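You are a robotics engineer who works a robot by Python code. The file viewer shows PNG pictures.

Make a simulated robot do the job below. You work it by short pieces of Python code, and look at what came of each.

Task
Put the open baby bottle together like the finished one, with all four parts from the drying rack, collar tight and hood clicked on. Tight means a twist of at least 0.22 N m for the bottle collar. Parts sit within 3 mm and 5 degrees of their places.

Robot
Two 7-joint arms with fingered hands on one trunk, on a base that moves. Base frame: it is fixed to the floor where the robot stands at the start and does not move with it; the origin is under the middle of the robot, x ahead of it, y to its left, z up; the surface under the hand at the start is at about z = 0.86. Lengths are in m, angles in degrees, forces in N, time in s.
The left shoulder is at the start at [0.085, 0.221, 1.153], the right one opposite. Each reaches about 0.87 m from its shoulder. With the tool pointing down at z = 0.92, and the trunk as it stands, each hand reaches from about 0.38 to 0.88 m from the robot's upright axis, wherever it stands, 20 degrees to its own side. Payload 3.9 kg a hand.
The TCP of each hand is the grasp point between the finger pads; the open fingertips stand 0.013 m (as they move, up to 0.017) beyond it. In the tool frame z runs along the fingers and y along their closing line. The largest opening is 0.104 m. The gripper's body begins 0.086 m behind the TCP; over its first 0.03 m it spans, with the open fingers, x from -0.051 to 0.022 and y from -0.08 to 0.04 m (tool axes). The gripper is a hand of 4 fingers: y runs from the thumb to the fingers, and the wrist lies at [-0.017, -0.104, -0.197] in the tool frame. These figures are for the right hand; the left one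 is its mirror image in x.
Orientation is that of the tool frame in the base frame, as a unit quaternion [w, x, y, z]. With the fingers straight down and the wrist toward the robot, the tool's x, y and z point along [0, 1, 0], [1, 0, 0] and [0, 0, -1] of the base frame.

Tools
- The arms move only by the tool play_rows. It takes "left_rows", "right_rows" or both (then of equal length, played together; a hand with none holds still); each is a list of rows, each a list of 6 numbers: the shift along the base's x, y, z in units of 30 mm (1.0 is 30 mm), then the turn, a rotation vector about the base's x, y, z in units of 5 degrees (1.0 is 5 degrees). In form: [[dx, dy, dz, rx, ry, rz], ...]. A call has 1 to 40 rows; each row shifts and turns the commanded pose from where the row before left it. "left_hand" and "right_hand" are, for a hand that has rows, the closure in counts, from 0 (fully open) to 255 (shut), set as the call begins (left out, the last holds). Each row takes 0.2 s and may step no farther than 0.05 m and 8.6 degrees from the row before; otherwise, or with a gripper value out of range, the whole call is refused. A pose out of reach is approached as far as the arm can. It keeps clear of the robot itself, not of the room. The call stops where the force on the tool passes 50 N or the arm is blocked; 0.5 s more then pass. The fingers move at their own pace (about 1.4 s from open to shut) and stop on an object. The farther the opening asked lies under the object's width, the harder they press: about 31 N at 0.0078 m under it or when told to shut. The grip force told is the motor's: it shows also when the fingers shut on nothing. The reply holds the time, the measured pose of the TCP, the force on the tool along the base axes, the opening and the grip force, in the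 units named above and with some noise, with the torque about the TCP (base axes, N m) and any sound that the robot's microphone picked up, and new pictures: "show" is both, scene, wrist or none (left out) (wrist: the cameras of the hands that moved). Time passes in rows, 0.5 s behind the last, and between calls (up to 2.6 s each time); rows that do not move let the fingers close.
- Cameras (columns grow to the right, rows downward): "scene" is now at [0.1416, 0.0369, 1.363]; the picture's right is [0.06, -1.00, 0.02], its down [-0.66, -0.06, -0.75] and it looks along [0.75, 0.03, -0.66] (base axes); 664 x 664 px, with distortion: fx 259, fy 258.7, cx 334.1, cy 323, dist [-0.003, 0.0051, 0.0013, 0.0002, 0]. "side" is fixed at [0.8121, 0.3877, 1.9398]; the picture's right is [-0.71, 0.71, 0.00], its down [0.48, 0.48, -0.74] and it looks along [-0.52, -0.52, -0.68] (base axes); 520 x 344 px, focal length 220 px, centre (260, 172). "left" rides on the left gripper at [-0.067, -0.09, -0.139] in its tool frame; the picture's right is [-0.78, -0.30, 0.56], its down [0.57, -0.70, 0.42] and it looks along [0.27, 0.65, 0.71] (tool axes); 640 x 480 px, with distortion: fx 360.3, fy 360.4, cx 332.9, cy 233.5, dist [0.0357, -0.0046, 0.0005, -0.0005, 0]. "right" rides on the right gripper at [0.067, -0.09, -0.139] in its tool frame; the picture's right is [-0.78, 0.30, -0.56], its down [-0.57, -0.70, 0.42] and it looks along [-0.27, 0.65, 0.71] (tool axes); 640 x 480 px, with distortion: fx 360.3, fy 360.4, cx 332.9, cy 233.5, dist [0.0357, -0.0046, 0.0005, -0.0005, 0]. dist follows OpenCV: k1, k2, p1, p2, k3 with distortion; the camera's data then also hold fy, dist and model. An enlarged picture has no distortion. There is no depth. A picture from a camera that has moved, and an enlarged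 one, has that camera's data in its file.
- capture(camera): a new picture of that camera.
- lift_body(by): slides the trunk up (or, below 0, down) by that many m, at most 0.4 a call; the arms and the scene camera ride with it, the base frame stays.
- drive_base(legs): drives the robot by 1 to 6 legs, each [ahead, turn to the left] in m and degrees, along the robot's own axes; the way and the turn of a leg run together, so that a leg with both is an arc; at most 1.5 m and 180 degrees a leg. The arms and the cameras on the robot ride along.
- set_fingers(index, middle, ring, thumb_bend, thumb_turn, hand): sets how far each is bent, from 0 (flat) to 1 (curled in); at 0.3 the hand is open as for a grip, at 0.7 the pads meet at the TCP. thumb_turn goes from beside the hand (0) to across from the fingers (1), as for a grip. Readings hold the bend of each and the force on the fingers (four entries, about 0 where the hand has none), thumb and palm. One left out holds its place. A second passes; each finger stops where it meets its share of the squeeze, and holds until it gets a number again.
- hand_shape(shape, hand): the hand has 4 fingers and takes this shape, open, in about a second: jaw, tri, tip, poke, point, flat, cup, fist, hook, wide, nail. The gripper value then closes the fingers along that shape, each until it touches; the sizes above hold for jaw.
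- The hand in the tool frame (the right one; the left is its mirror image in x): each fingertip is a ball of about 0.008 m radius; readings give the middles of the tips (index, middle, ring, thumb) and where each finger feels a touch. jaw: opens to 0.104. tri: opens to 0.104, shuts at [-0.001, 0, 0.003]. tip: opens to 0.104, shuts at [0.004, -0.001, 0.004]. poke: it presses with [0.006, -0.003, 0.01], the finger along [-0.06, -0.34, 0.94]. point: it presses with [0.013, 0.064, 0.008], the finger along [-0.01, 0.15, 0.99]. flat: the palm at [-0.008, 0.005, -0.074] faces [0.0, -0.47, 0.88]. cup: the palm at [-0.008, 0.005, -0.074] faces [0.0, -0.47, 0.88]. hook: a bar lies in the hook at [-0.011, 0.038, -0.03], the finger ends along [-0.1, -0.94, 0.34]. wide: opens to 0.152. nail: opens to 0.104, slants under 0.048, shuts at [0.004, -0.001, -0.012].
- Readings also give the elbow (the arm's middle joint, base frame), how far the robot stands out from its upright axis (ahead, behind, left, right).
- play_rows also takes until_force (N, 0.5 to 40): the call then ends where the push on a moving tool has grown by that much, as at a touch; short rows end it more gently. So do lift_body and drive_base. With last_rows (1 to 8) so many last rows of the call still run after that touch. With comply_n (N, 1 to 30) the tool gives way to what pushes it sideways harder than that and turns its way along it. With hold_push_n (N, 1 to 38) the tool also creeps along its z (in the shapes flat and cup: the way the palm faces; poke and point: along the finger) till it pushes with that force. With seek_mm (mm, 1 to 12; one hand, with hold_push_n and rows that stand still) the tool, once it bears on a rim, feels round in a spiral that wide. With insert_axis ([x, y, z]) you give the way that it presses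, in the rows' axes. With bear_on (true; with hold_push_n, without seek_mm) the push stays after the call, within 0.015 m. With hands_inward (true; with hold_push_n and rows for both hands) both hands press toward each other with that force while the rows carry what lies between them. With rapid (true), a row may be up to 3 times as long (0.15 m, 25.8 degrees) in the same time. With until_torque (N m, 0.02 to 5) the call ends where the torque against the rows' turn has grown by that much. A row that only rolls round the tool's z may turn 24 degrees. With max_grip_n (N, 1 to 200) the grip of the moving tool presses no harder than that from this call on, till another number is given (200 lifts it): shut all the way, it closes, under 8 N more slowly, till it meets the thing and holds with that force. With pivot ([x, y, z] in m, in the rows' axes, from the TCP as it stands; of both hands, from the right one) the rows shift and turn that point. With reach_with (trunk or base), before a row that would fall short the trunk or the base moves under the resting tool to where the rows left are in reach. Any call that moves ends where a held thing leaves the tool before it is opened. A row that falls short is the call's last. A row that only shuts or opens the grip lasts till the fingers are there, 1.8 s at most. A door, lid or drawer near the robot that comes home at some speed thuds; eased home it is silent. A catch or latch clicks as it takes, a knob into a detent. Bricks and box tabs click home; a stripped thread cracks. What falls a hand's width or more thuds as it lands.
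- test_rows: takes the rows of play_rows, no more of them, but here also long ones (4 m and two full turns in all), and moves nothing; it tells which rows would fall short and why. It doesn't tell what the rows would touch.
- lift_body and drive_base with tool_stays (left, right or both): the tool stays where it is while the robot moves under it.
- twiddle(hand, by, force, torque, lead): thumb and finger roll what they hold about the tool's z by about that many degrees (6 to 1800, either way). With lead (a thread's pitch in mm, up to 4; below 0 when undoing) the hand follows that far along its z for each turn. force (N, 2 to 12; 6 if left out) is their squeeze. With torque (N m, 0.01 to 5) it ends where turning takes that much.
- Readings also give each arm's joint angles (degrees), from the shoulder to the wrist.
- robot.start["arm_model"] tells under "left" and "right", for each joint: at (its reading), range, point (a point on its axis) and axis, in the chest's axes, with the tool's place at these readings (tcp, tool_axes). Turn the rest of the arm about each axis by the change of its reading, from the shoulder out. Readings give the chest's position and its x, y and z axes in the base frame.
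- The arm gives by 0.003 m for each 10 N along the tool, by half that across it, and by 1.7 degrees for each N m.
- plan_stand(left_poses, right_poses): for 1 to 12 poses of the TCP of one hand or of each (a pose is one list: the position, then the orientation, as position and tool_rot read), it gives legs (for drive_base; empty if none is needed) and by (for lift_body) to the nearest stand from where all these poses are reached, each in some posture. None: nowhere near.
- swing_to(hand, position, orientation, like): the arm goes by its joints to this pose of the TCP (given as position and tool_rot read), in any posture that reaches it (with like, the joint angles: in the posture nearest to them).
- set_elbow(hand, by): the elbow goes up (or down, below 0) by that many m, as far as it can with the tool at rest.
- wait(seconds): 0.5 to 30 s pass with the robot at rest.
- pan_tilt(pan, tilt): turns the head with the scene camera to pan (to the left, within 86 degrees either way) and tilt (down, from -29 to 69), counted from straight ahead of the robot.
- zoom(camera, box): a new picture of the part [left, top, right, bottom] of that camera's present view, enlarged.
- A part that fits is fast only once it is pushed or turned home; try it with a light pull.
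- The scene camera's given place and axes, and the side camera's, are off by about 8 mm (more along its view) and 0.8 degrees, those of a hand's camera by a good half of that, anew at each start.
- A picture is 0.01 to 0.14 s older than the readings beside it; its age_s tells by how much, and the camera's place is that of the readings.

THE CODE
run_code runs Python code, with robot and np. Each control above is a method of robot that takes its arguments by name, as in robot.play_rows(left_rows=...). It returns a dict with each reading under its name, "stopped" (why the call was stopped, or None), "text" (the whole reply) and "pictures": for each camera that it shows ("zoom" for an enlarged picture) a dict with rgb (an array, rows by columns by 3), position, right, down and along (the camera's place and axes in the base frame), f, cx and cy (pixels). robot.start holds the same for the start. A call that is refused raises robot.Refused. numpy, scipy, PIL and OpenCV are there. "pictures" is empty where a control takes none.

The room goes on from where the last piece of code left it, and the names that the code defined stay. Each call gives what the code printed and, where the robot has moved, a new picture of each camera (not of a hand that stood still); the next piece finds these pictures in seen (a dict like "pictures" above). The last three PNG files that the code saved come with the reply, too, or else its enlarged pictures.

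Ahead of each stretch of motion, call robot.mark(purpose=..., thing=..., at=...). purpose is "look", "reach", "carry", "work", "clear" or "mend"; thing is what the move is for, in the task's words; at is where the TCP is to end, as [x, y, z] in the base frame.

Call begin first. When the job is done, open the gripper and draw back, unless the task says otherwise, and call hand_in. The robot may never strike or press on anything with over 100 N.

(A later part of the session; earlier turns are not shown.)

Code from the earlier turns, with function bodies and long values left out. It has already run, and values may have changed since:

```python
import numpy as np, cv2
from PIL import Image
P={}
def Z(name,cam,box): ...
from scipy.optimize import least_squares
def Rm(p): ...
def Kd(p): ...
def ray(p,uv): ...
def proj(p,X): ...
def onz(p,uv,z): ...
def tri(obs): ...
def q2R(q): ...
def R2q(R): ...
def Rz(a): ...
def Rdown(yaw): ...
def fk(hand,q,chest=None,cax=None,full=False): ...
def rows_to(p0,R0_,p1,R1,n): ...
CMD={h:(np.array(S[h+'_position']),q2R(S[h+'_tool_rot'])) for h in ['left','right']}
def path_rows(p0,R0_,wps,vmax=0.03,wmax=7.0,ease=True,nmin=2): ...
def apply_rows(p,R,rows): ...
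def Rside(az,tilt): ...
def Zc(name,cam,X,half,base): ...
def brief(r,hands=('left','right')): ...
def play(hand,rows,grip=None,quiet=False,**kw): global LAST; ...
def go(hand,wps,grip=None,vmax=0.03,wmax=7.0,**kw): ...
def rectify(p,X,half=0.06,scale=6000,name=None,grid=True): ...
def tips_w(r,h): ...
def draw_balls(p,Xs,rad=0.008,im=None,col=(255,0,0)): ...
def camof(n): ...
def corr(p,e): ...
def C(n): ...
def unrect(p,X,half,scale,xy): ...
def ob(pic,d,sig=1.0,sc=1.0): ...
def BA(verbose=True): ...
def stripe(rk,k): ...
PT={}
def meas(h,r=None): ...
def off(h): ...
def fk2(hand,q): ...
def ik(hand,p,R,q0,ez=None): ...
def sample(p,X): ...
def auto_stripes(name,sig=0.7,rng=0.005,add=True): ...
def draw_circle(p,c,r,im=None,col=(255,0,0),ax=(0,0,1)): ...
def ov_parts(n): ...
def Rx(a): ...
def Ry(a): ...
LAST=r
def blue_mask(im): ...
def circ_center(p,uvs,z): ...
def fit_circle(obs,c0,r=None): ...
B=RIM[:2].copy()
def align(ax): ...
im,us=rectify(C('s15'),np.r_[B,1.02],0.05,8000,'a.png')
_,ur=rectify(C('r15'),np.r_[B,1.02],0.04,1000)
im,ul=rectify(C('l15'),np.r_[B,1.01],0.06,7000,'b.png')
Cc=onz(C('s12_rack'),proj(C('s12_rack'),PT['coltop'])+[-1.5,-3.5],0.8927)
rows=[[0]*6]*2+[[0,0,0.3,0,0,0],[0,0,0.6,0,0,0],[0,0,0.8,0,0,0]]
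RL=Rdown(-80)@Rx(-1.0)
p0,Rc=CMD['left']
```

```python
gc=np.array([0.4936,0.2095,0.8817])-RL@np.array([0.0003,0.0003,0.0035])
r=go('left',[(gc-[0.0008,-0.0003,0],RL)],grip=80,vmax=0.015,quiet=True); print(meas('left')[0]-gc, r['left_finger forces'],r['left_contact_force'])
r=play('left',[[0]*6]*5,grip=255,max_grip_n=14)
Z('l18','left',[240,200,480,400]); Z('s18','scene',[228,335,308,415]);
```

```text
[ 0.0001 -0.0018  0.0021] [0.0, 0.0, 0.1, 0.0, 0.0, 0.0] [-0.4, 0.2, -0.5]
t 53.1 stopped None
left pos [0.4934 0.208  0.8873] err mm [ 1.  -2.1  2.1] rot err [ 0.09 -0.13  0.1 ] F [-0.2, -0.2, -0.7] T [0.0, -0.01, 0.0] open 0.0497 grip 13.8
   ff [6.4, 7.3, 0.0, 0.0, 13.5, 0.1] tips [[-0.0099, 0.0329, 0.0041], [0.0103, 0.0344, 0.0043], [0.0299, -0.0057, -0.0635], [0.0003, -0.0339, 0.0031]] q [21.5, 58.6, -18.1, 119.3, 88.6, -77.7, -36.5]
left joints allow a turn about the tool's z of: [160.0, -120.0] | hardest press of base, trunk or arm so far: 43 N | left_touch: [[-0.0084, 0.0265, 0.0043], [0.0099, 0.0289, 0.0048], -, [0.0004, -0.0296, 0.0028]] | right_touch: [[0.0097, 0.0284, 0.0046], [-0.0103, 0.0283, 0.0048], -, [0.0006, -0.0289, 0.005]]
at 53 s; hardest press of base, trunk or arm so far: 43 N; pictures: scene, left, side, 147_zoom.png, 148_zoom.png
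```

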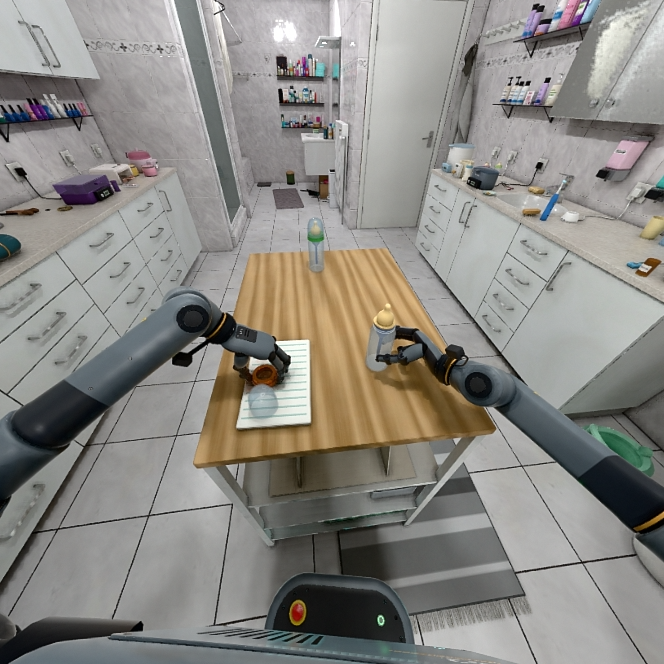

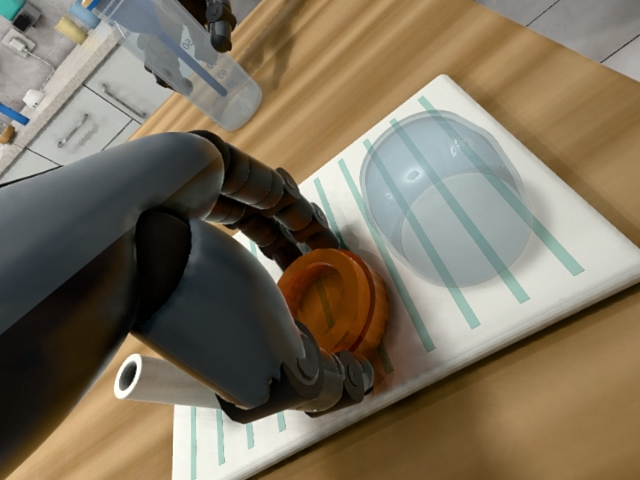

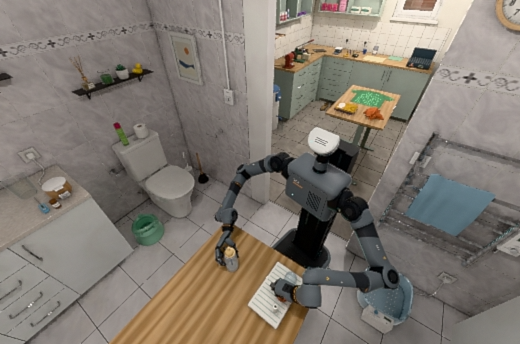

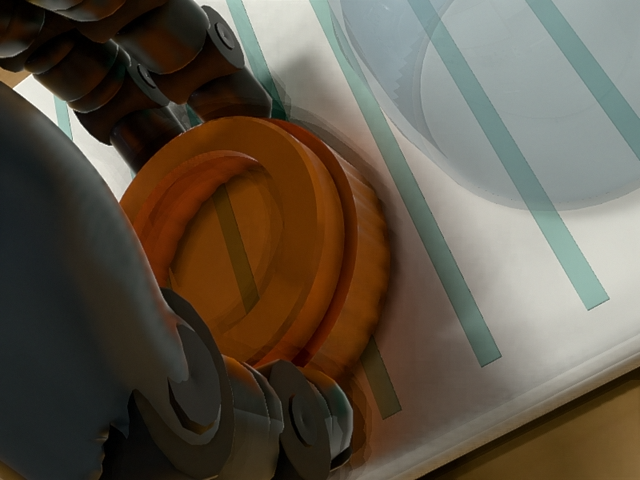

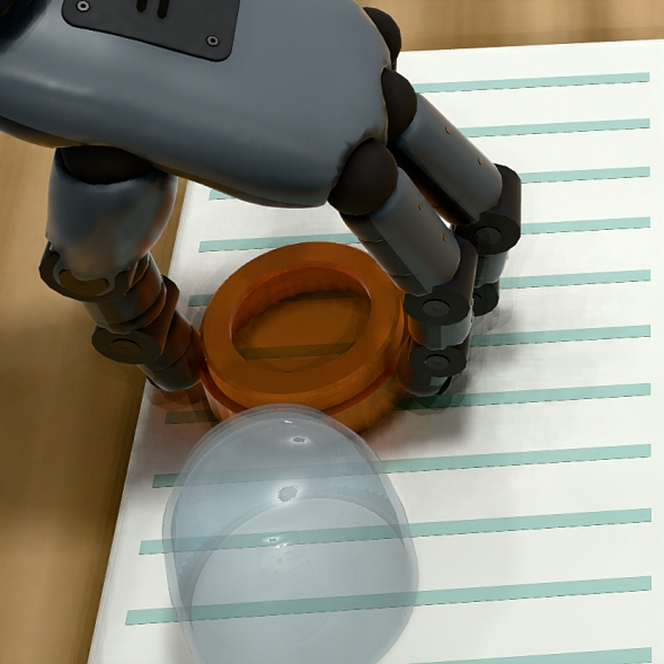

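```python
Z('l18_hood','left',[320,95,580,300])
p0,Rc=CMD['left']
def RD(y): return Rdown(y)@Rx(-1.0)
for yend in [90,75,60]:
    wps=[(p0+[0,0,0.05],Rc),(np.array([0.505,0.17,1.02]),RD(-60)),(np.array([0.54,0.07,1.085]),RD(0)),(np.r_[B[0],B[1]+0.01,1.09],RD(yend-20)),(np.r_[B,1.078],RD(yend))]
    rows=path_rows(p0,Rc,wps,vmax=0.03,wmax=8)
    p1,R1_=apply_rows(p0,Rc,rows)
    rest=[[0,0,-0.082/0.03,0,0,0]]+[[0,0,-0.0005/0.03,0,0,-(yend+150)/10/5]]*10
    r=robot.test_rows(left_rows=rows+rest); print(yend,len(rows),r['text'][:500])
Image.fromarray(P['l18_hood']['rgb']).save('a.png')
```

```text
90 26 left hand would fall short: row 26 (row 26: the arm would meet the robot's body; short by 0.003 m and 4.0 degrees; another posture of the arm reaches the last pose; with reach_with the robot looks for a place from which the rows are in reach)
left fingertips at the last pose, as now bent (base frame): [[0.535, -0.066, 0.988], [0.545, -0.084, 0.988], [0.59, -0.08, 1.054], [0.598, -0.041, 0.988]]
75 24 every row is in reach
left fingertips at the last pose, as now bent (base frame): [[0.535, -0.066, 0.988], [0.545, -0.085, 0.988], [0.59, -0.08, 1.054], [0.598, -0.041, 0.988]]
60 22 every row is in reach
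left fingertips at the last pose, as now bent (base frame): [[0.535, -0.066, 0.988], [0.545, -0.085, 0.988], [0.59, -0.08, 1.054], [0.598, -0.041, 0.988]]
at 53 s; hardest press of base, trunk or arm so far: 43 N; pictures: scene, side, a.png
```

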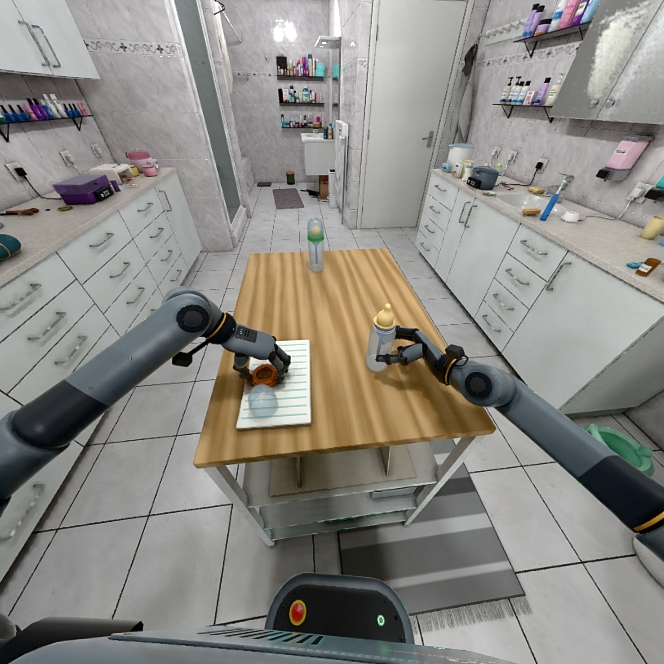

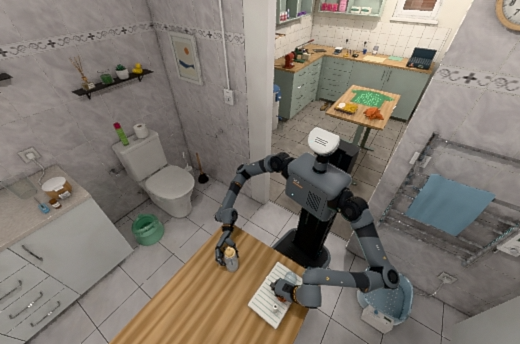

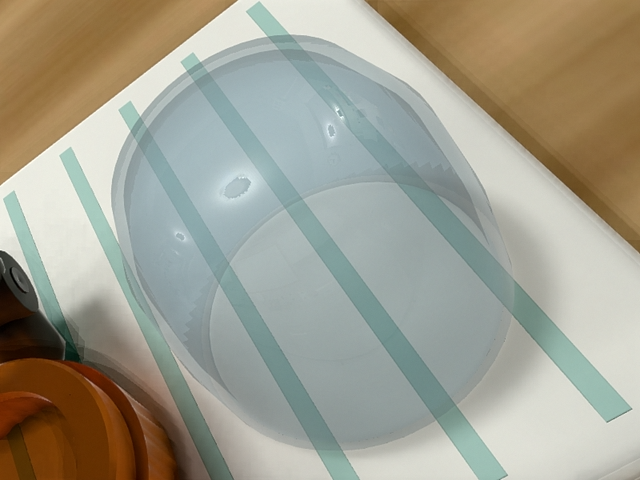

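```python
robot.mark(purpose='carry',thing='collar',at=[float(B[0]),float(B[1]),1.005])
B=np.array([0.5688,-0.0560])
p0,Rc=CMD['left']
wps=[(p0+[0,0,0.05],Rc),(np.array([0.505,0.17,1.02]),RD(-60)),(np.array([0.54,0.07,1.085]),RD(0)),(np.r_[B[0],B[1]+0.008,1.092],RD(50)),(np.r_[B,1.075],RD(60)),(np.r_[B,1.055],RD(60)),(np.r_[B,1.036],RD(60))]
rows=path_rows(p0,Rc,wps[:5],vmax=0.03,wmax=8)
rows+= [[0,0,-0.012/0.03,0,0,0]]*2+[[0,0,-0.009/0.03,0,0,0],[0,0,-0.005/0.03,0,0,0]]
r=play('left',rows)
Z('l19','left',[240,200,480,400]); Z('r19','right',[20,20,350,268]); Z('s19','scene',[350,275,425,350])
Image.fromarray(P['l19']['rgb']).save('a.png'); rectify(C('r19'),np.r_[B,1.015],0.045,9000,'b.png'); Image.fromarray(P['s19']['rgb']).save('c.png')
```

```text
t 59.2 stopped None
left pos [ 0.5684 -0.0587  1.0376] err mm [-0.4 -2.7  0.6] rot err [-0.23  0.21 -0.13] F [0.0, 0.4, -0.2] T [-0.03, -0.01, 0.03] open 0.0496 grip 13.8
   ff [6.3, 7.3, 0.0, 0.0, 13.4, 0.1] tips [[-0.0099, 0.0329, 0.0041], [0.0103, 0.0344, 0.0043], [0.0304, -0.0049, -0.0641], [0.0003, -0.0339, 0.0031]] q [110.2, 16.1, -88.4, 78.1, 87.8, -108.5, 138.3]
left joints allow a turn about the tool's z of: [210.0, -30.0] | hardest press of base, trunk or arm so far: 43 N | left_touch: [[-0.0088, 0.0266, 0.003], [0.0099, 0.0295, 0.0038], -, [0.0009, -0.0291, 0.0036]] | right_touch: [[0.0096, 0.0291, 0.0046], [-0.0112, 0.0286, 0.0049], -, [0.0011, -0.0282, 0.0039]]
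at 59 s; hardest press of base, trunk or arm so far: 43 N; pictures: scene, left, side, a.png, b.png, c.png
```

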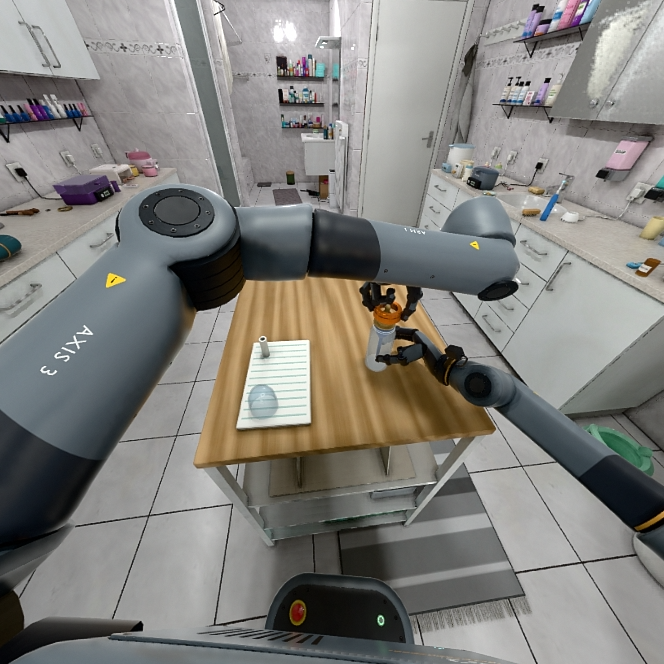

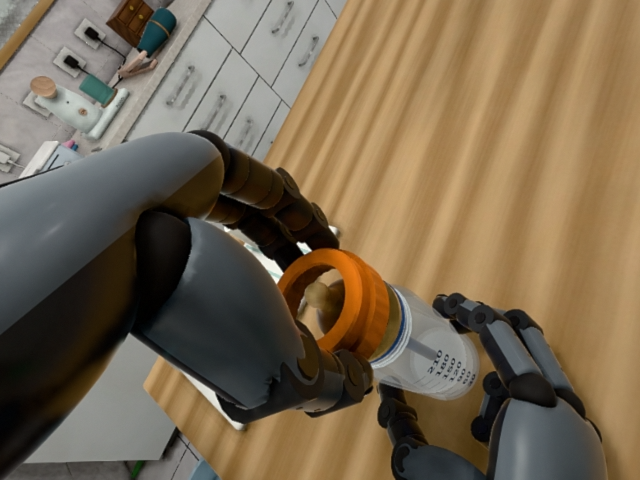

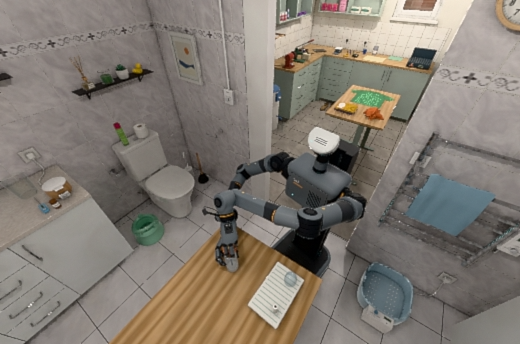

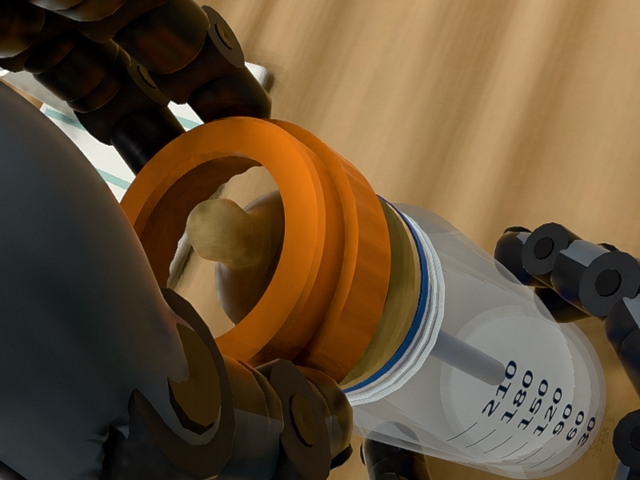

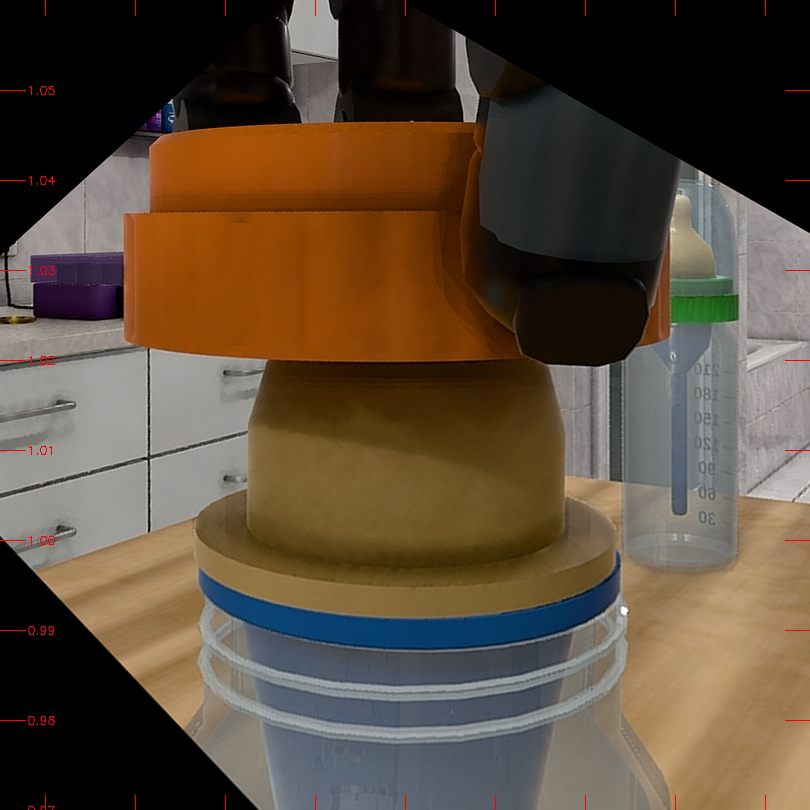

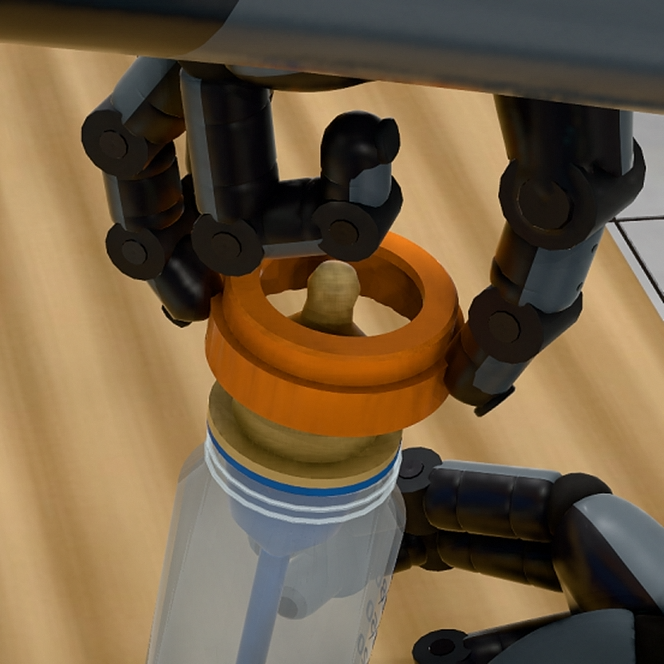

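```python
_,us=rectify(C('s19'),np.r_[B,1.01],0.05,8000,'a.png'); _,ul=rectify(C('l19'),np.r_[B,1.01],0.06,7000,'b.png'); _,ur=rectify(C('r19'),np.r_[B,1.015],0.045,1000); print(us,ul,ur)
def poly_sdf(Q,poly):
    d=np.full(Q.shape[:-1],1e9); inside=np.zeros(Q.shape[:-1],bool); n=len(poly)
    for i in range(n):
        a,b=poly[i],poly[(i+1)%n]; e=b-a; w=Q-a; t=np.clip((w@e)/(e@e),0,1)
        if not (a[0]<=0 and b[0]<=0): d=np.minimum(d,np.linalg.norm(w-t[...,None]*e,axis=-1))
        c=((a[1]>Q[...,1])!=(b[1]>Q[...,1]))&(Q[...,0]<a[0]+(Q[...,1]-a[1])*e[0]/(e[1]+1e-15)); inside^=c
    return np.where(inside,-d,d)
def sil_res(p,uvs,c,ax,poly):
    v=ray(p,uvs); o=p['position']; t0=(c-o)@v.T; t=t0[:,None]+np.arange(-0.05,0.05,0.0004)[None]
    X=o+t[...,None]*v[:,None]-c; h=X@ax; rho=np.linalg.norm(X-h[...,None]*ax,axis=-1)
    return poly_sdf(np.stack([rho,h],-1),poly).min(1)*1000
def orange_pts(n,step=8):
    im=cv2.GaussianBlur(P[n]['rgb'],(0,0),0.8); hsv=cv2.cvtColor(im,cv2.COLOR_RGB2HSV)
    m=((hsv[...,0]<=16)&(hsv[...,0]>=5)&(hsv[...,1]>175)&(hsv[...,2]>60)).astype(np.uint8)
    m=cv2.morphologyEx(m,cv2.MORPH_OPEN,np.ones((3,3))); dark=cv2.dilate((hsv[...,2]<55).astype(np.uint8),np.ones((13,13)))
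    cs,_=cv2.findContours(m,cv2.RETR_EXTERNAL,cv2.CHAIN_APPROX_NONE); c=max(cs,key=cv2.contourArea)[:,0]
    H,W=m.shape; c=c[(dark[c[:,1],c[:,0]]==0)&(c[:,0]>3)&(c[:,1]>3)&(c[:,0]<W-4)&(c[:,1]<H-4)]
    return c[::step].astype(float)
def COLP(ro=0.0300,ri=0.0270): return np.array([[0,0],[ro,0],[ro,0.0138],[ri,0.0138],[ri,0.0205],[ri-0.001,0.0215],[0,0.0215]])
def fit_collar(names,c0,free_r=False):
    pts=[(C(n),orange_pts(n)) for n in names]
    def f(x):
        ax=np.array([x[3],x[4],1]);ax/=np.linalg.norm(ax); poly=COLP(x[5],x[5]-0.003) if free_r else COLP()
        return np.concatenate([sil_res(p,u,x[:3],ax,poly) for p,u in pts])
    x=np.r_[c0,0,0,0.03]
    for fs in (1.0,0.25):
        s=least_squares(lambda y:f(x+y*np.array([1e-3]*3+[1e-2]*2+[1e-3])),np.zeros(6)+1e-3,loss='cauchy',f_scale=fs,diff_step=None,max_nfev=25); x=x+s.x*np.array([1e-3]*3+[1e-2]*2+[1e-3])
    print('collar bottom',x[:3],'tilt deg',np.degrees(x[3:5]),'r',x[5],'inliers',(np.abs(s.fun)<0.4).mean(),len(s.fun)); return x
x=fit_collar(['r19','s19','l19'],[0.568,-0.058,1.0225],True)
```

```text
[-0.2026 -0.9793  0.    ] [0.9944 0.1059 0.    ] [ 0.6477 -0.7619  0.    ]
collar bottom [ 0.566  -0.0571  1.0223] tilt deg [0.674  0.8215] r 0.029127183808990258 inliers 0.554945054945055 182
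at 59 s; hardest press of base, trunk or arm so far: 43 N; pictures: a.png, b.png
```

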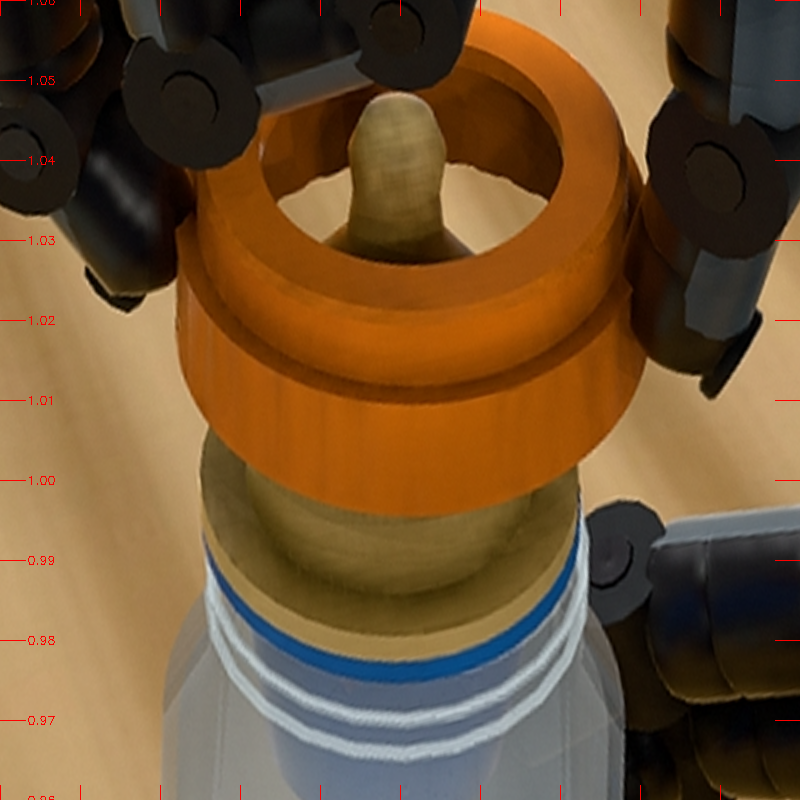

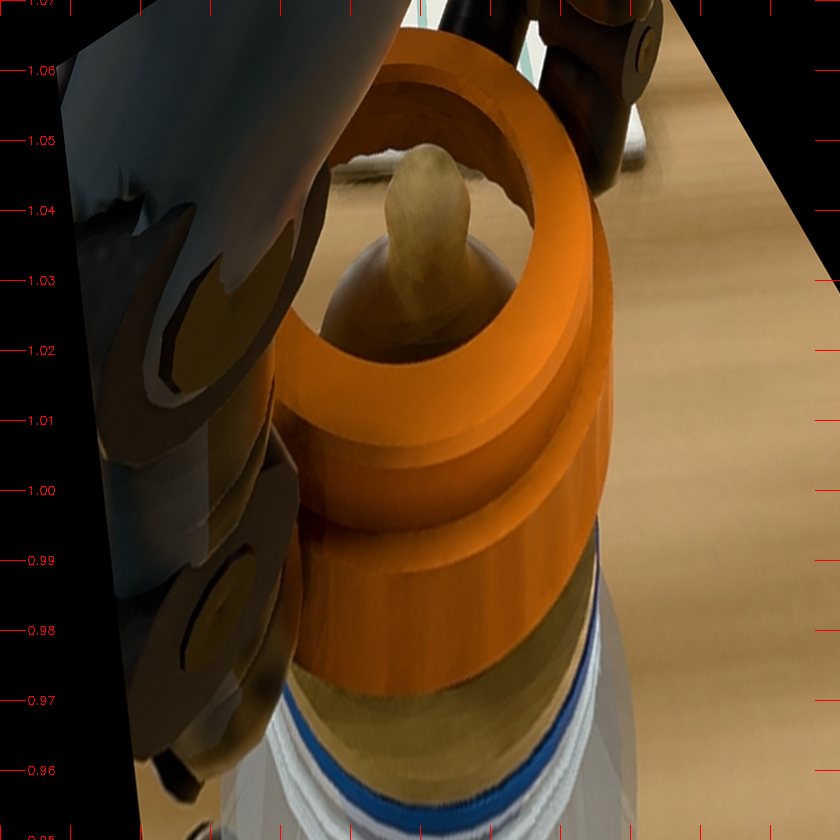

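```python
rows=[[0.0025/0.03,0.0008/0.03,-0.002/0.03,0.8/5,-0.5/5,0],[0.0014/0.03,0.0005/0.03,-0.004/0.03,0.5/5,-0.3/5,0]]+[[0,0,-0.004/0.03,0,0,0]]*3+[[0,0,-0.002/0.03,0,0,0]]*11
r=play('left',rows,until_force=3.5)
brief(r,('right',))
Z('r20','right',[60,60,350,278]); Z('s20','scene',[350,280,425,355])
rectify(C('r20'),np.r_[B,1.005],0.045,9000,'a.png'); rectify(C('s20'),np.r_[B,1.005],0.05,8000,'b.png');
```

```text
t 62.9 stopped stopped in row 16 (left hand): the force on the tool changed by as much as was asked; the commanded pose now lies on the row's line, as far along as the tool got
left pos [ 0.5715 -0.0561  1.0034] err mm [-1.2 -1.4  6.4] rot err [-0.29  0.32 -0.02] F [-0.4, -1.1, -0.2] T [-0.1, 0.05, 0.03] open 0.0497 grip 14.1
   ff [6.0, 7.3, 0.1, 0.0, 14.1, 0.1] tips [[-0.0093, 0.0319, 0.004], [0.0103, 0.0344, 0.0043], [0.0298, -0.0038, -0.0642], [0.0003, -0.0339, 0.0031]] q [112.6, 14.4, -96.4, 78.2, 91.5, -102.2, 140.1]
left joints allow a turn about the tool's z of: [220.0, -30.0] | hardest press of base, trunk or arm so far: 43 N | stopped in row 16 (left hand): the force on the tool changed by as much as was asked; the commanded pose now lies on the row's line, as far along as the tool got | left_touch: [[-0.0084, 0.0268, 0.0043], [0.0102, 0.0275, 0.0041], -, [-0.001, -0.0291, 0.0034]] | right_touch: [[0.0101, 0.029, 0.0046], [-0.0111, 0.0281, 0.0053], -, [0.0012, -0.0277, 0.004]]
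t 62.9 stopped stopped in row 16 (left hand): the force on the tool changed by as much as was asked; the commanded pose now lies on the row's line, as far along as the tool got
right pos [ 0.5689 -0.0614  0.9207] err mm [ 0.4 -0.8  0.2] rot err [ 0.4  -0.08  0.06] F [-1.0, 0.4, -0.8] T [0.02, -0.02, -0.06] open 0.0469 grip 22.0
   ff [10.8, 10.8, 0.0, 0.0, 20.9, 0.0] tips [[0.0101, 0.034, 0.0037], [-0.011, 0.0331, 0.0044], [-0.0301, -0.004, -0.0643], [-0.0003, -0.0333, 0.0039]] q [10.8, 51.3, -25.4, 102.9, -94.5, 19.2, -139.6]
left joints allow a turn about the tool's z of: [220.0, -30.0] | hardest press of base, trunk or arm so far: 43 N | stopped in row 16 (left hand): the force on the tool changed by as much as was asked; the commanded pose now lies on the row's line, as far along as the tool got | left_touch: [[-0.0084, 0.0268, 0.0043], [0.0102, 0.0275, 0.0041], -, [-0.001, -0.0291, 0.0034]] | right_touch: [[0.0101, 0.029, 0.0046], [-0.0111, 0.0281, 0.0053], -, [0.0012, -0.0277, 0.004]]
at 63 s; hardest press of base, trunk or arm so far: 43 N; pictures: scene, left, side, a.png, b.png
```

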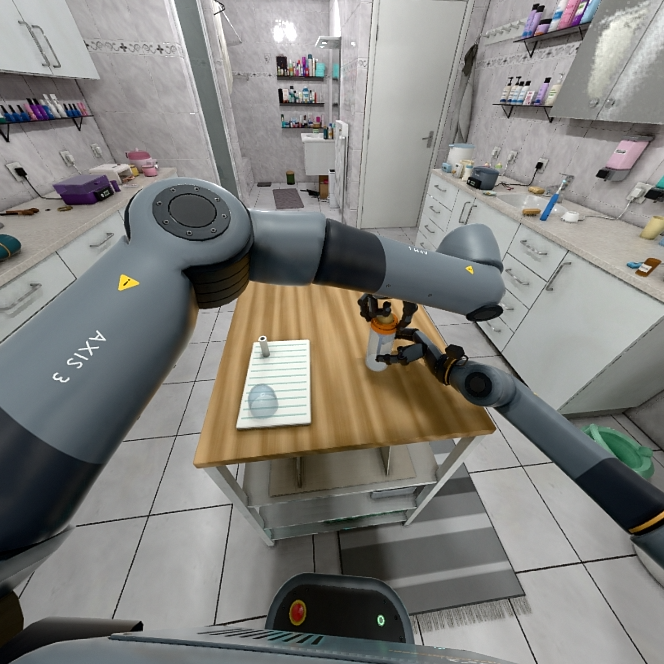

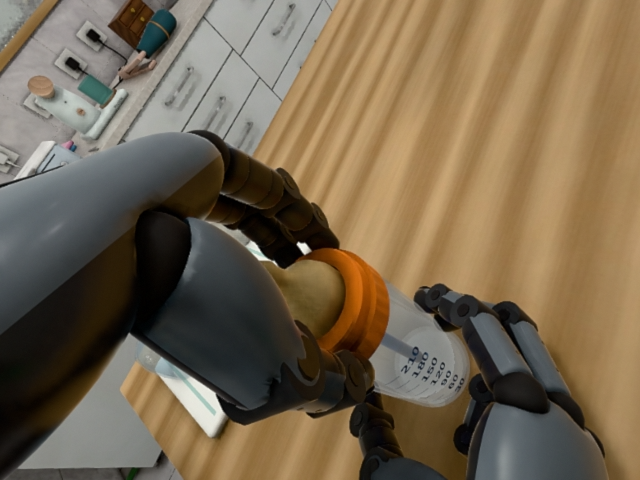

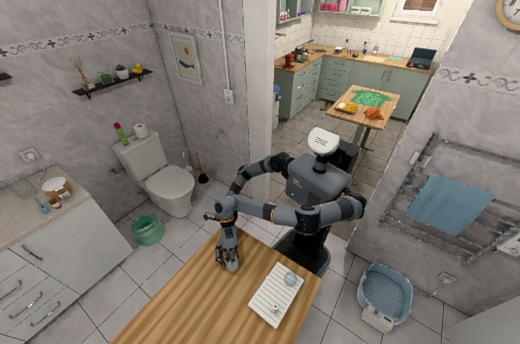

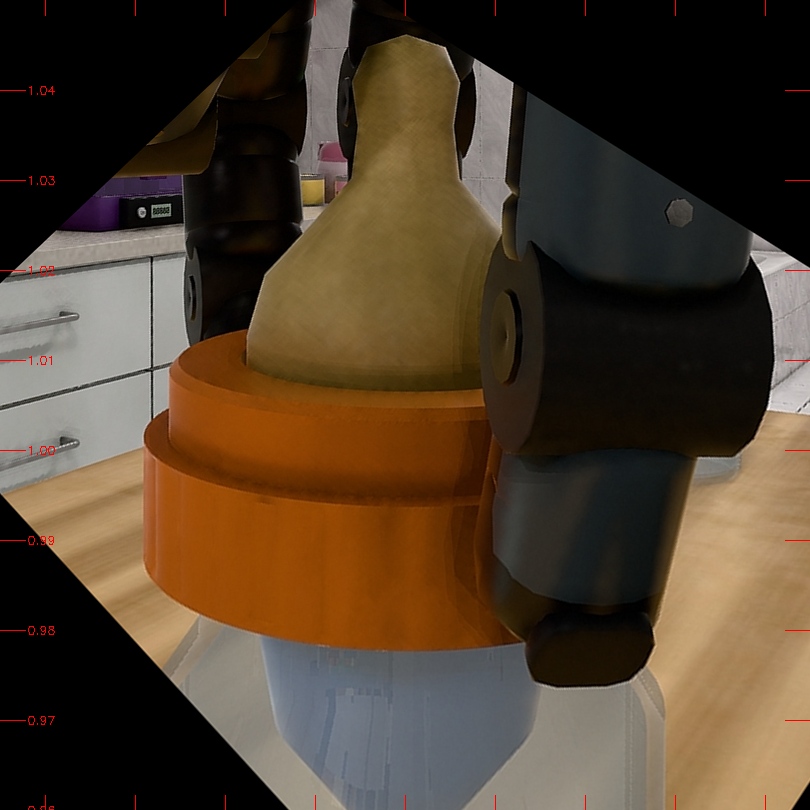

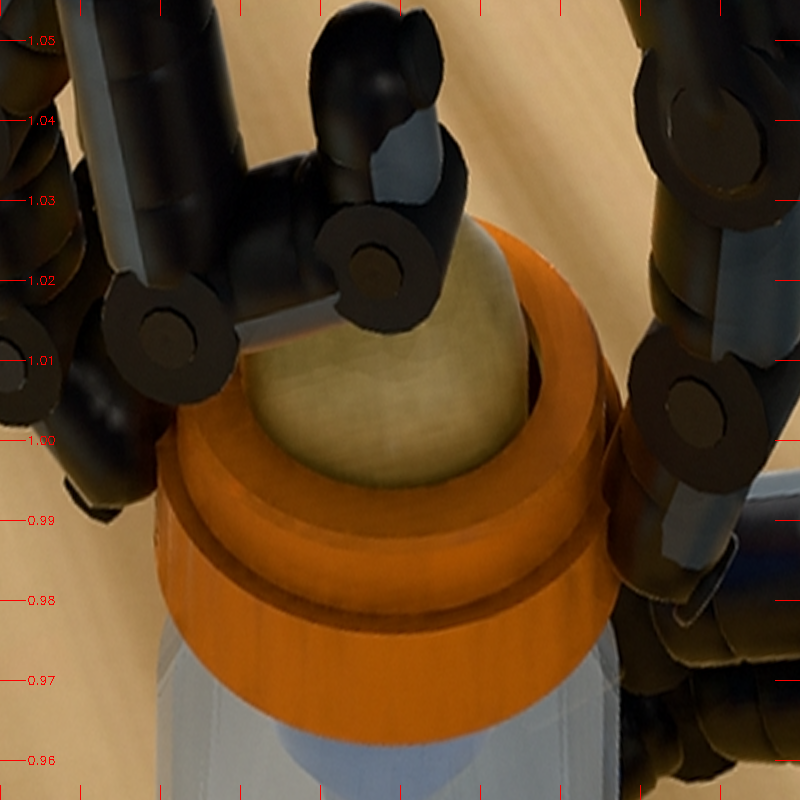

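```python
def center_tool(r,h='left'):
    t=np.array(r[h+'_fingertips'])[[0,1,3],:2]; A=2*(t[1:]-t[0]); b=(t[1:]**2).sum(1)-(t[0]**2).sum(); return np.linalg.solve(A,b)
pm,Rm_=meas('left'); print(center_tool(LAST))
piv=Rm_@np.array([0.0024,0.0002,0.004]); print(pm+piv)
nax=np.array([-0.001,-0.012,1.0]); nax/=np.linalg.norm(nax)
robot.mark(purpose='work',thing='collar',at=[float(B[0]),float(B[1]),1.001])
steps=[2,4]+[6]*32+[4,2]
rows=[[0,0,0]+list(-nax*a/5) for a in steps]
r=play('left',rows,grip=255,max_grip_n=20,hold_push_n=4,until_torque=0.2,pivot=[float(v) for v in piv])
brief(r,('right',))
def yaw_of(r):
    R=q2R(r['left_tool_rot']); return np.degrees(np.arctan2(R[1,1],R[0,1]))
print('yaw',yaw_of(r))
Z('r21','right',[60,60,350,278]); Z('s21','scene',[350,280,425,355])
rectify(C('r21'),np.r_[B,1.005],0.045,9000,'a.png'); rectify(C('s21'),np.r_[B,1.005],0.05,8000,'b.png');
```

```text
[0.0047 0.0003]
[ 0.5696 -0.0546  0.9994]
t 70.6 stopped None
left pos [ 0.5704 -0.0544  1.0006] err mm [-2.3  0.3  3.6] rot err [-0.14 -0.24  0.09] F [-0.8, 1.0, 2.6] T [0.0, -0.01, 0.08] open 0.0475 grip 20.2
   ff [9.6, 10.9, 0.0, 0.0, 20.1, 0.1] tips [[-0.0093, 0.0319, 0.004], [0.0103, 0.0344, 0.0043], [0.0298, -0.0038, -0.0642], [0.0003, -0.0339, 0.0031]] q [93.4, 13.0, -62.3, 41.5, 121.6, -102.6, -90.1]
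left joints allow a turn about the tool's z of: [10.0, -240.0] | hardest press of base, trunk or arm so far: 43 N | left_touch: [[-0.0092, 0.0273, 0.0047], [0.01, 0.0292, 0.0047], -, [0.0008, -0.0282, 0.0022]] | right_touch: [[0.0101, 0.0286, 0.0038], [-0.0107, 0.0284, 0.0051], -, [0.0013, -0.0278, 0.0034]]
t 70.6 stopped None
right pos [ 0.5693 -0.0631  0.9201] err mm [ 0.8 -2.5 -0.4] rot err [ 0.42 -0.11 -0.04] F [2.3, -1.3, 0.0] T [-0.03, -0.02, -0.03] open 0.0469 grip 22.1
   ff [12.1, 10.3, 0.1, 0.0, 19.8, 0.1] tips [[0.0101, 0.034, 0.0037], [-0.011, 0.0331, 0.0044], [-0.0301, -0.004, -0.0643], [0.0008, -0.0328, 0.0026]] q [10.8, 51.3, -25.4, 102.9, -94.4, 19.2, -139.6]
left joints allow a turn about the tool's z of: [10.0, -240.0] | hardest press of base, trunk or arm so far: 43 N | left_touch: [[-0.0092, 0.0273, 0.0047], [0.01, 0.0292, 0.0047], -, [0.0008, -0.0282, 0.0022]] | right_touch: [[0.0101, 0.0286, 0.0038], [-0.0107, 0.0284, 0.0051], -, [0.0013, -0.0278, 0.0034]]
yaw -143.89208642659986
at 71 s; hardest press of base, trunk or arm so far: 43 N; pictures: scene, left, side, a.png, b.png
```

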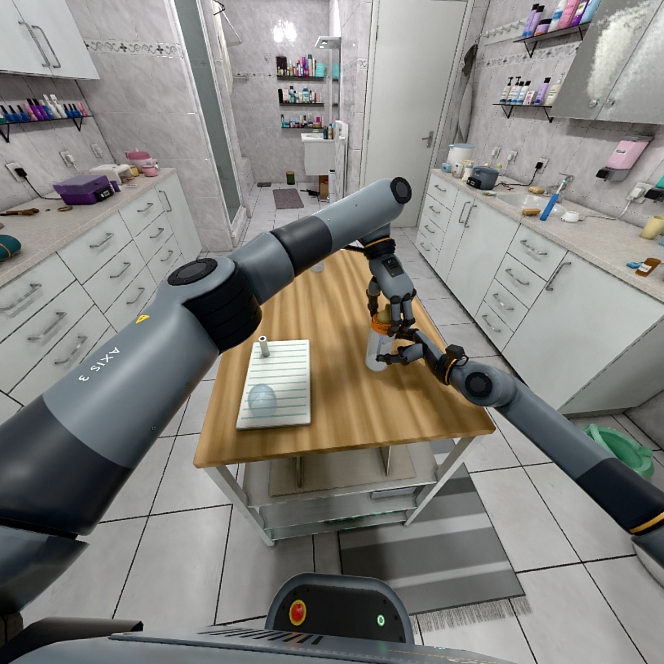

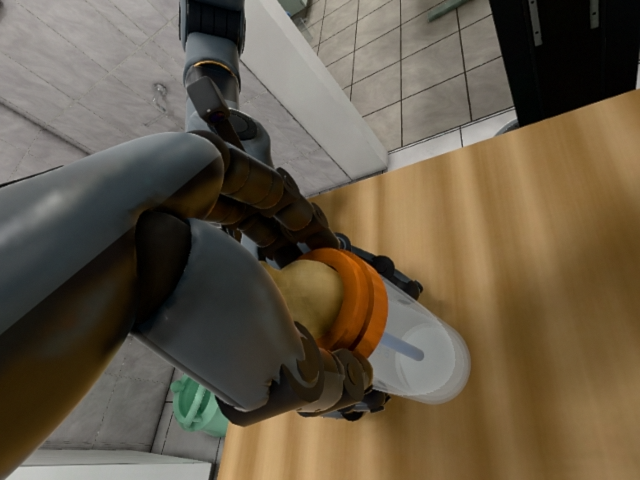

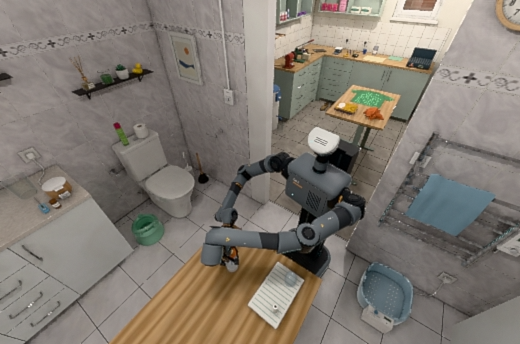

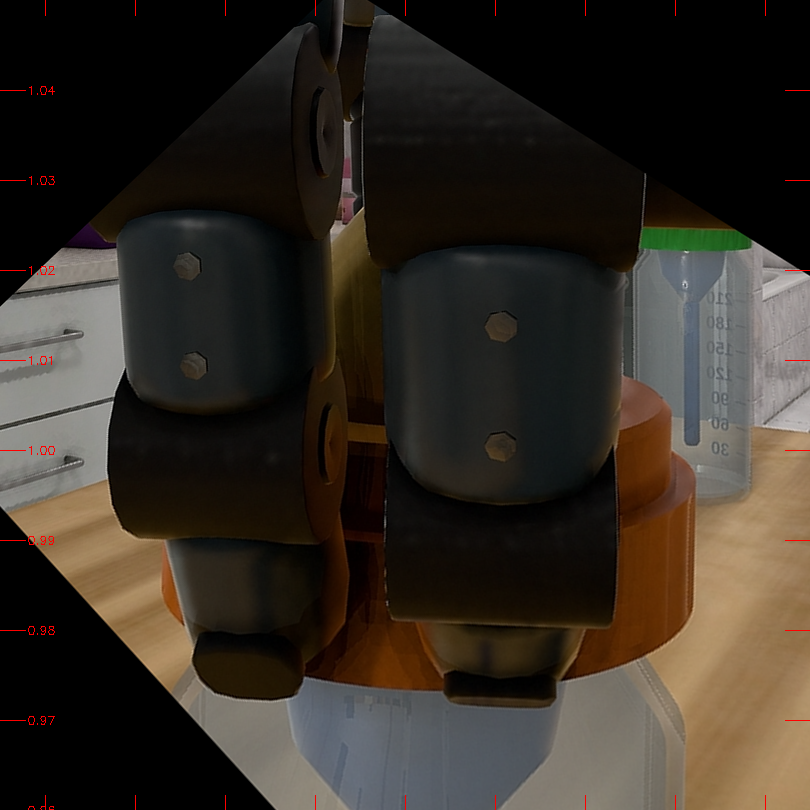

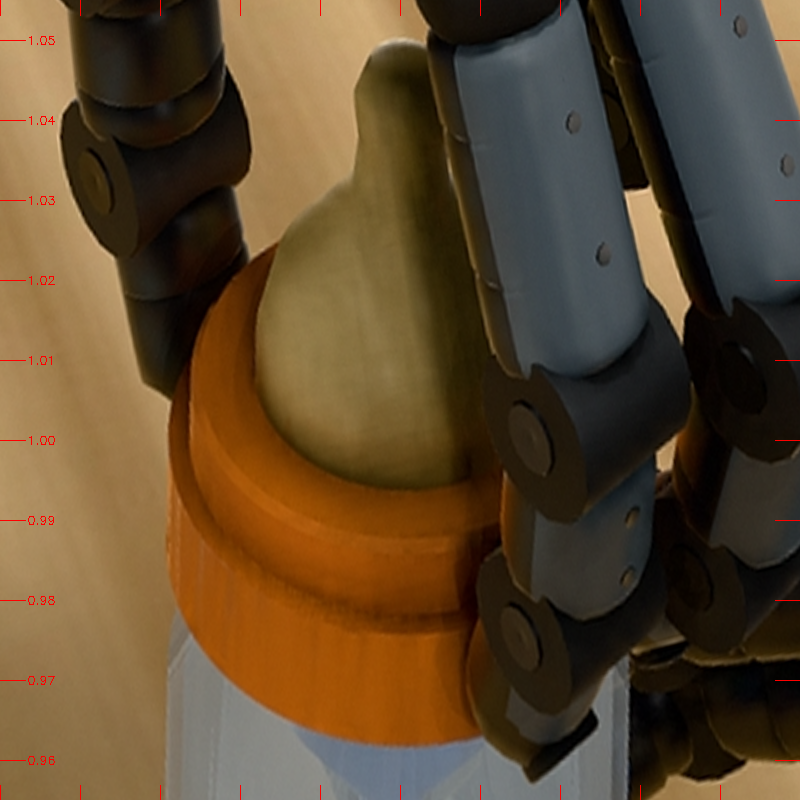

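```python
pm,Rm_=meas('left'); print(Rm_[:,2])
CMD['left']=(pm-np.array([0,0,0]),Rm_)
robot.mark(purpose='work',thing='collar',at=[float(B[0]),float(B[1]),0.997])
r=play('left',[[0]*6],grip=72)
pm,Rm_=meas('left'); CMD['left']=(pm,Rm_)
Z('r22','right',[60,60,350,278]); Z('s22','scene',[350,280,425,355]); Z('l22','left',[240,200,480,400])
x=fit_collar(['r22','s22','l22'],[0.569,-0.056,0.985],True)
```

```text
[-0.0251 -0.0052 -0.9997]
t 73.0 stopped None
left pos [ 0.5706 -0.0535  0.9985] err mm [ 0.2  0.9 -2.1] rot err [ 0.05 -0.15 -0.  ] F [0.5, -0.8, 0.1] T [-0.01, 0.01, -0.03] open 0.0748 grip 0.0
   ff [0.0, 0.0, 0.1, 0.1, 0.0, 0.0] tips [[-0.0111, 0.0456, 0.0047], [0.0113, 0.0445, 0.0039], [0.0297, -0.0072, -0.0543], [0.0004, -0.0464, 0.003]] q [93.0, 13.5, -62.4, 42.5, 121.5, -102.2, -89.8]
left joints allow a turn about the tool's z of: [10.0, -240.0] | hardest press of base, trunk or arm so far: 43 N | right_touch: [[0.0099, 0.0286, 0.0045], [-0.0104, 0.028, 0.0045], -, [0.0013, -0.0276, 0.0032]]
collar bottom [ 0.5723 -0.055   0.9852] tilt deg [-1.7572 -1.7074] r 0.028392041792893393 inliers 0.5681818181818182 132
at 73 s; hardest press of base, trunk or arm so far: 43 N; pictures: scene, left, side, 169_zoom.png, 170_zoom.png, 171_zoom.png
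```

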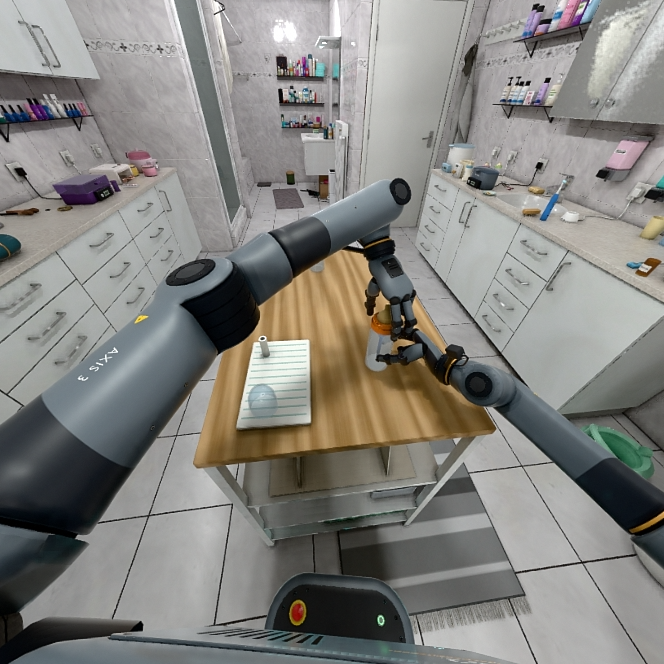

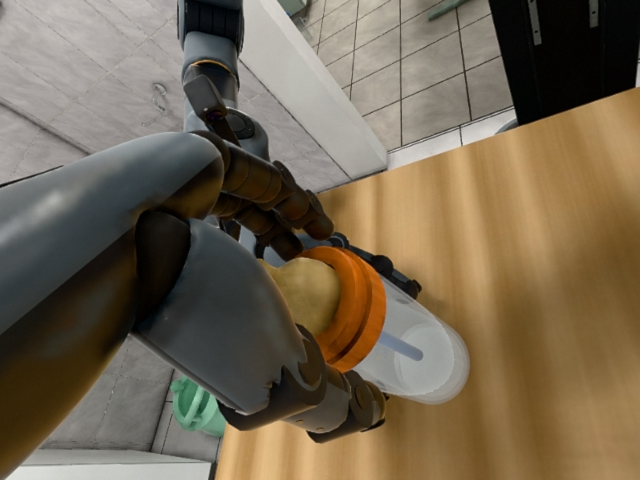

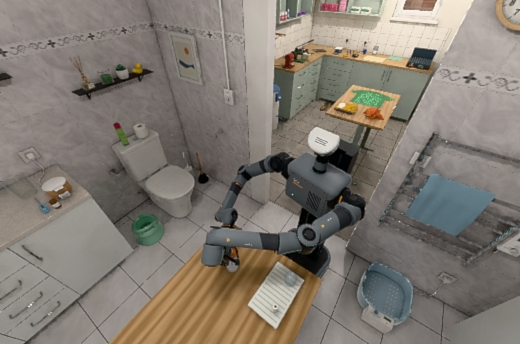

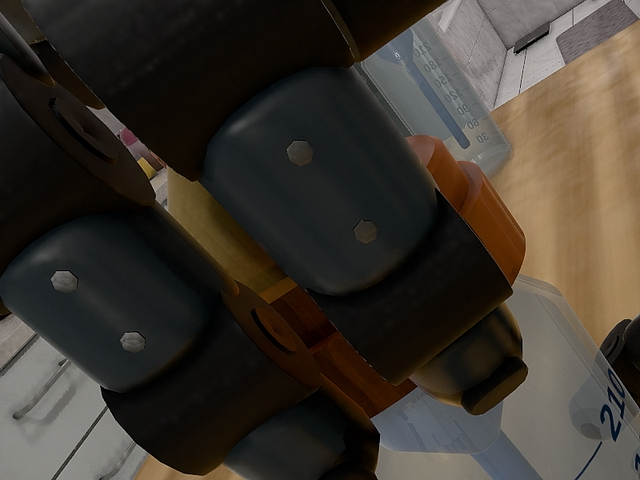

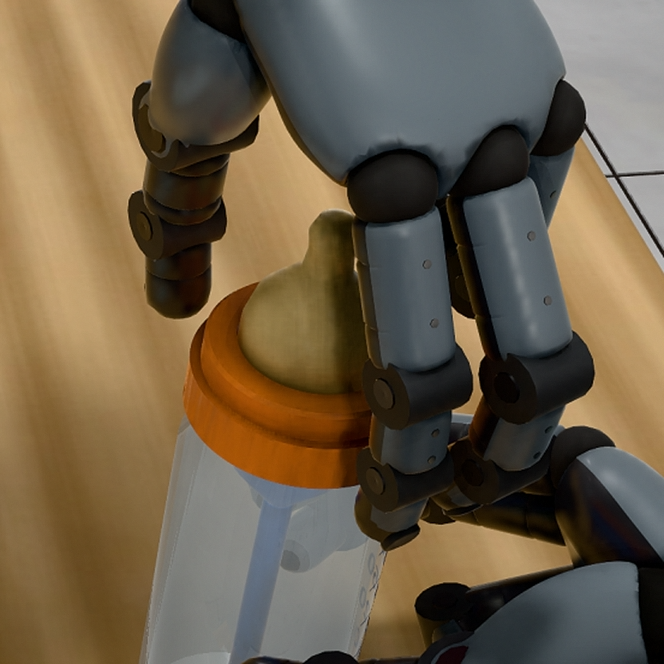

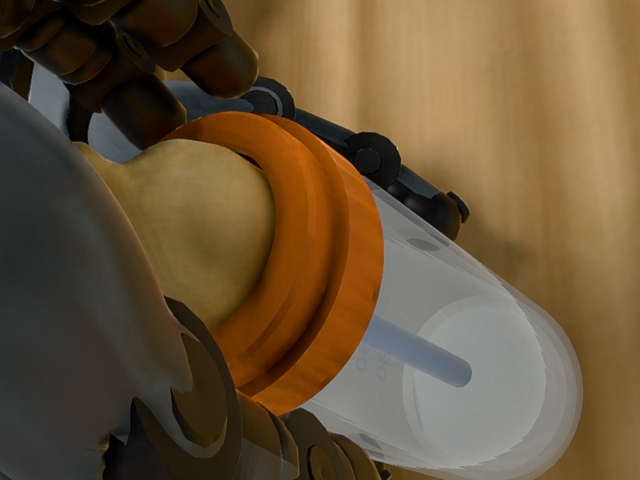

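```python
B=np.array([0.571,-0.0555])
p0,Rc=CMD['left']; y0=yaw_of(LAST); print(y0)
tgt=np.r_[B,0.9975]
r1=rows_to(p0,Rc,tgt,Rdown(y0+6),1)
tot=60-(y0+6); w=np.array([0.75]+[1]*12+[0.7,0.35]); w=w/w.sum()*tot
rows=r1+[[0,0,0,0,0,a/5] for a in w]
print(robot.test_rows(left_rows=rows)['text'][:300])
try:
    r=play('left',rows)
except robot.Refused as e:
    print('refused',e)
    n=int(np.ceil(tot/8.4)); rows=r1+[[0,0,0,0,0,tot/n/5]]*n
    r=play('left',rows)
Z('r23','right',[60,60,350,278]); Z('s23','scene',[350,280,425,355]); Z('l23','left',[240,200,480,400])
x=fit_collar(['r23','s23','l23'],[0.570,-0.056,0.985],True)
rectify(C('r23'),np.r_[B,1.005],0.045,9000,'a.png'); rectify(C('s23'),np.r_[B,1.005],0.05,8000,'b.png');
```

```text
-143.89342091584805
every row is in reach
left fingertips at the last pose, as now bent (base frame): [[0.602, -0.021, 0.994], [0.583, -0.01, 0.994], [0.541, -0.046, 1.052], [0.547, -0.095, 0.995]]
t 77.5 stopped None
left pos [ 0.5702 -0.0552  0.9975] err mm [-0.8  0.3  0. ] rot err [-0.17 -0.19 -0.13] F [0.3, -0.4, 0.4] T [0.01, 0.02, 0.01] open 0.0748 grip 0.1
   ff [0.1, 0.0, 0.1, 0.0, 0.1, 0.0] tips [[-0.0111, 0.0456, 0.0047], [0.0113, 0.0445, 0.0039], [0.0297, -0.0072, -0.0543], [0.0004, -0.0464, 0.003]] q [109.6, 16.4, -93.1, 80.2, 88.9, -103.1, 140.5]
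left joints allow a turn about the tool's z of: [220.0, -40.0] | hardest press of base, trunk or arm so far: 43 N | right_touch: [[0.0095, 0.0294, 0.0044], [-0.0111, 0.0275, 0.0053], -, [0.0005, -0.0286, 0.0034]]
collar bottom [ 0.5694 -0.0558  0.9851] tilt deg [3.5356 1.2349] r 0.029160647362514763 inliers 0.6770833333333334 192
at 77 s; hardest press of base, trunk or arm so far: 43 N; pictures: scene, left, side, a.png, b.png
```

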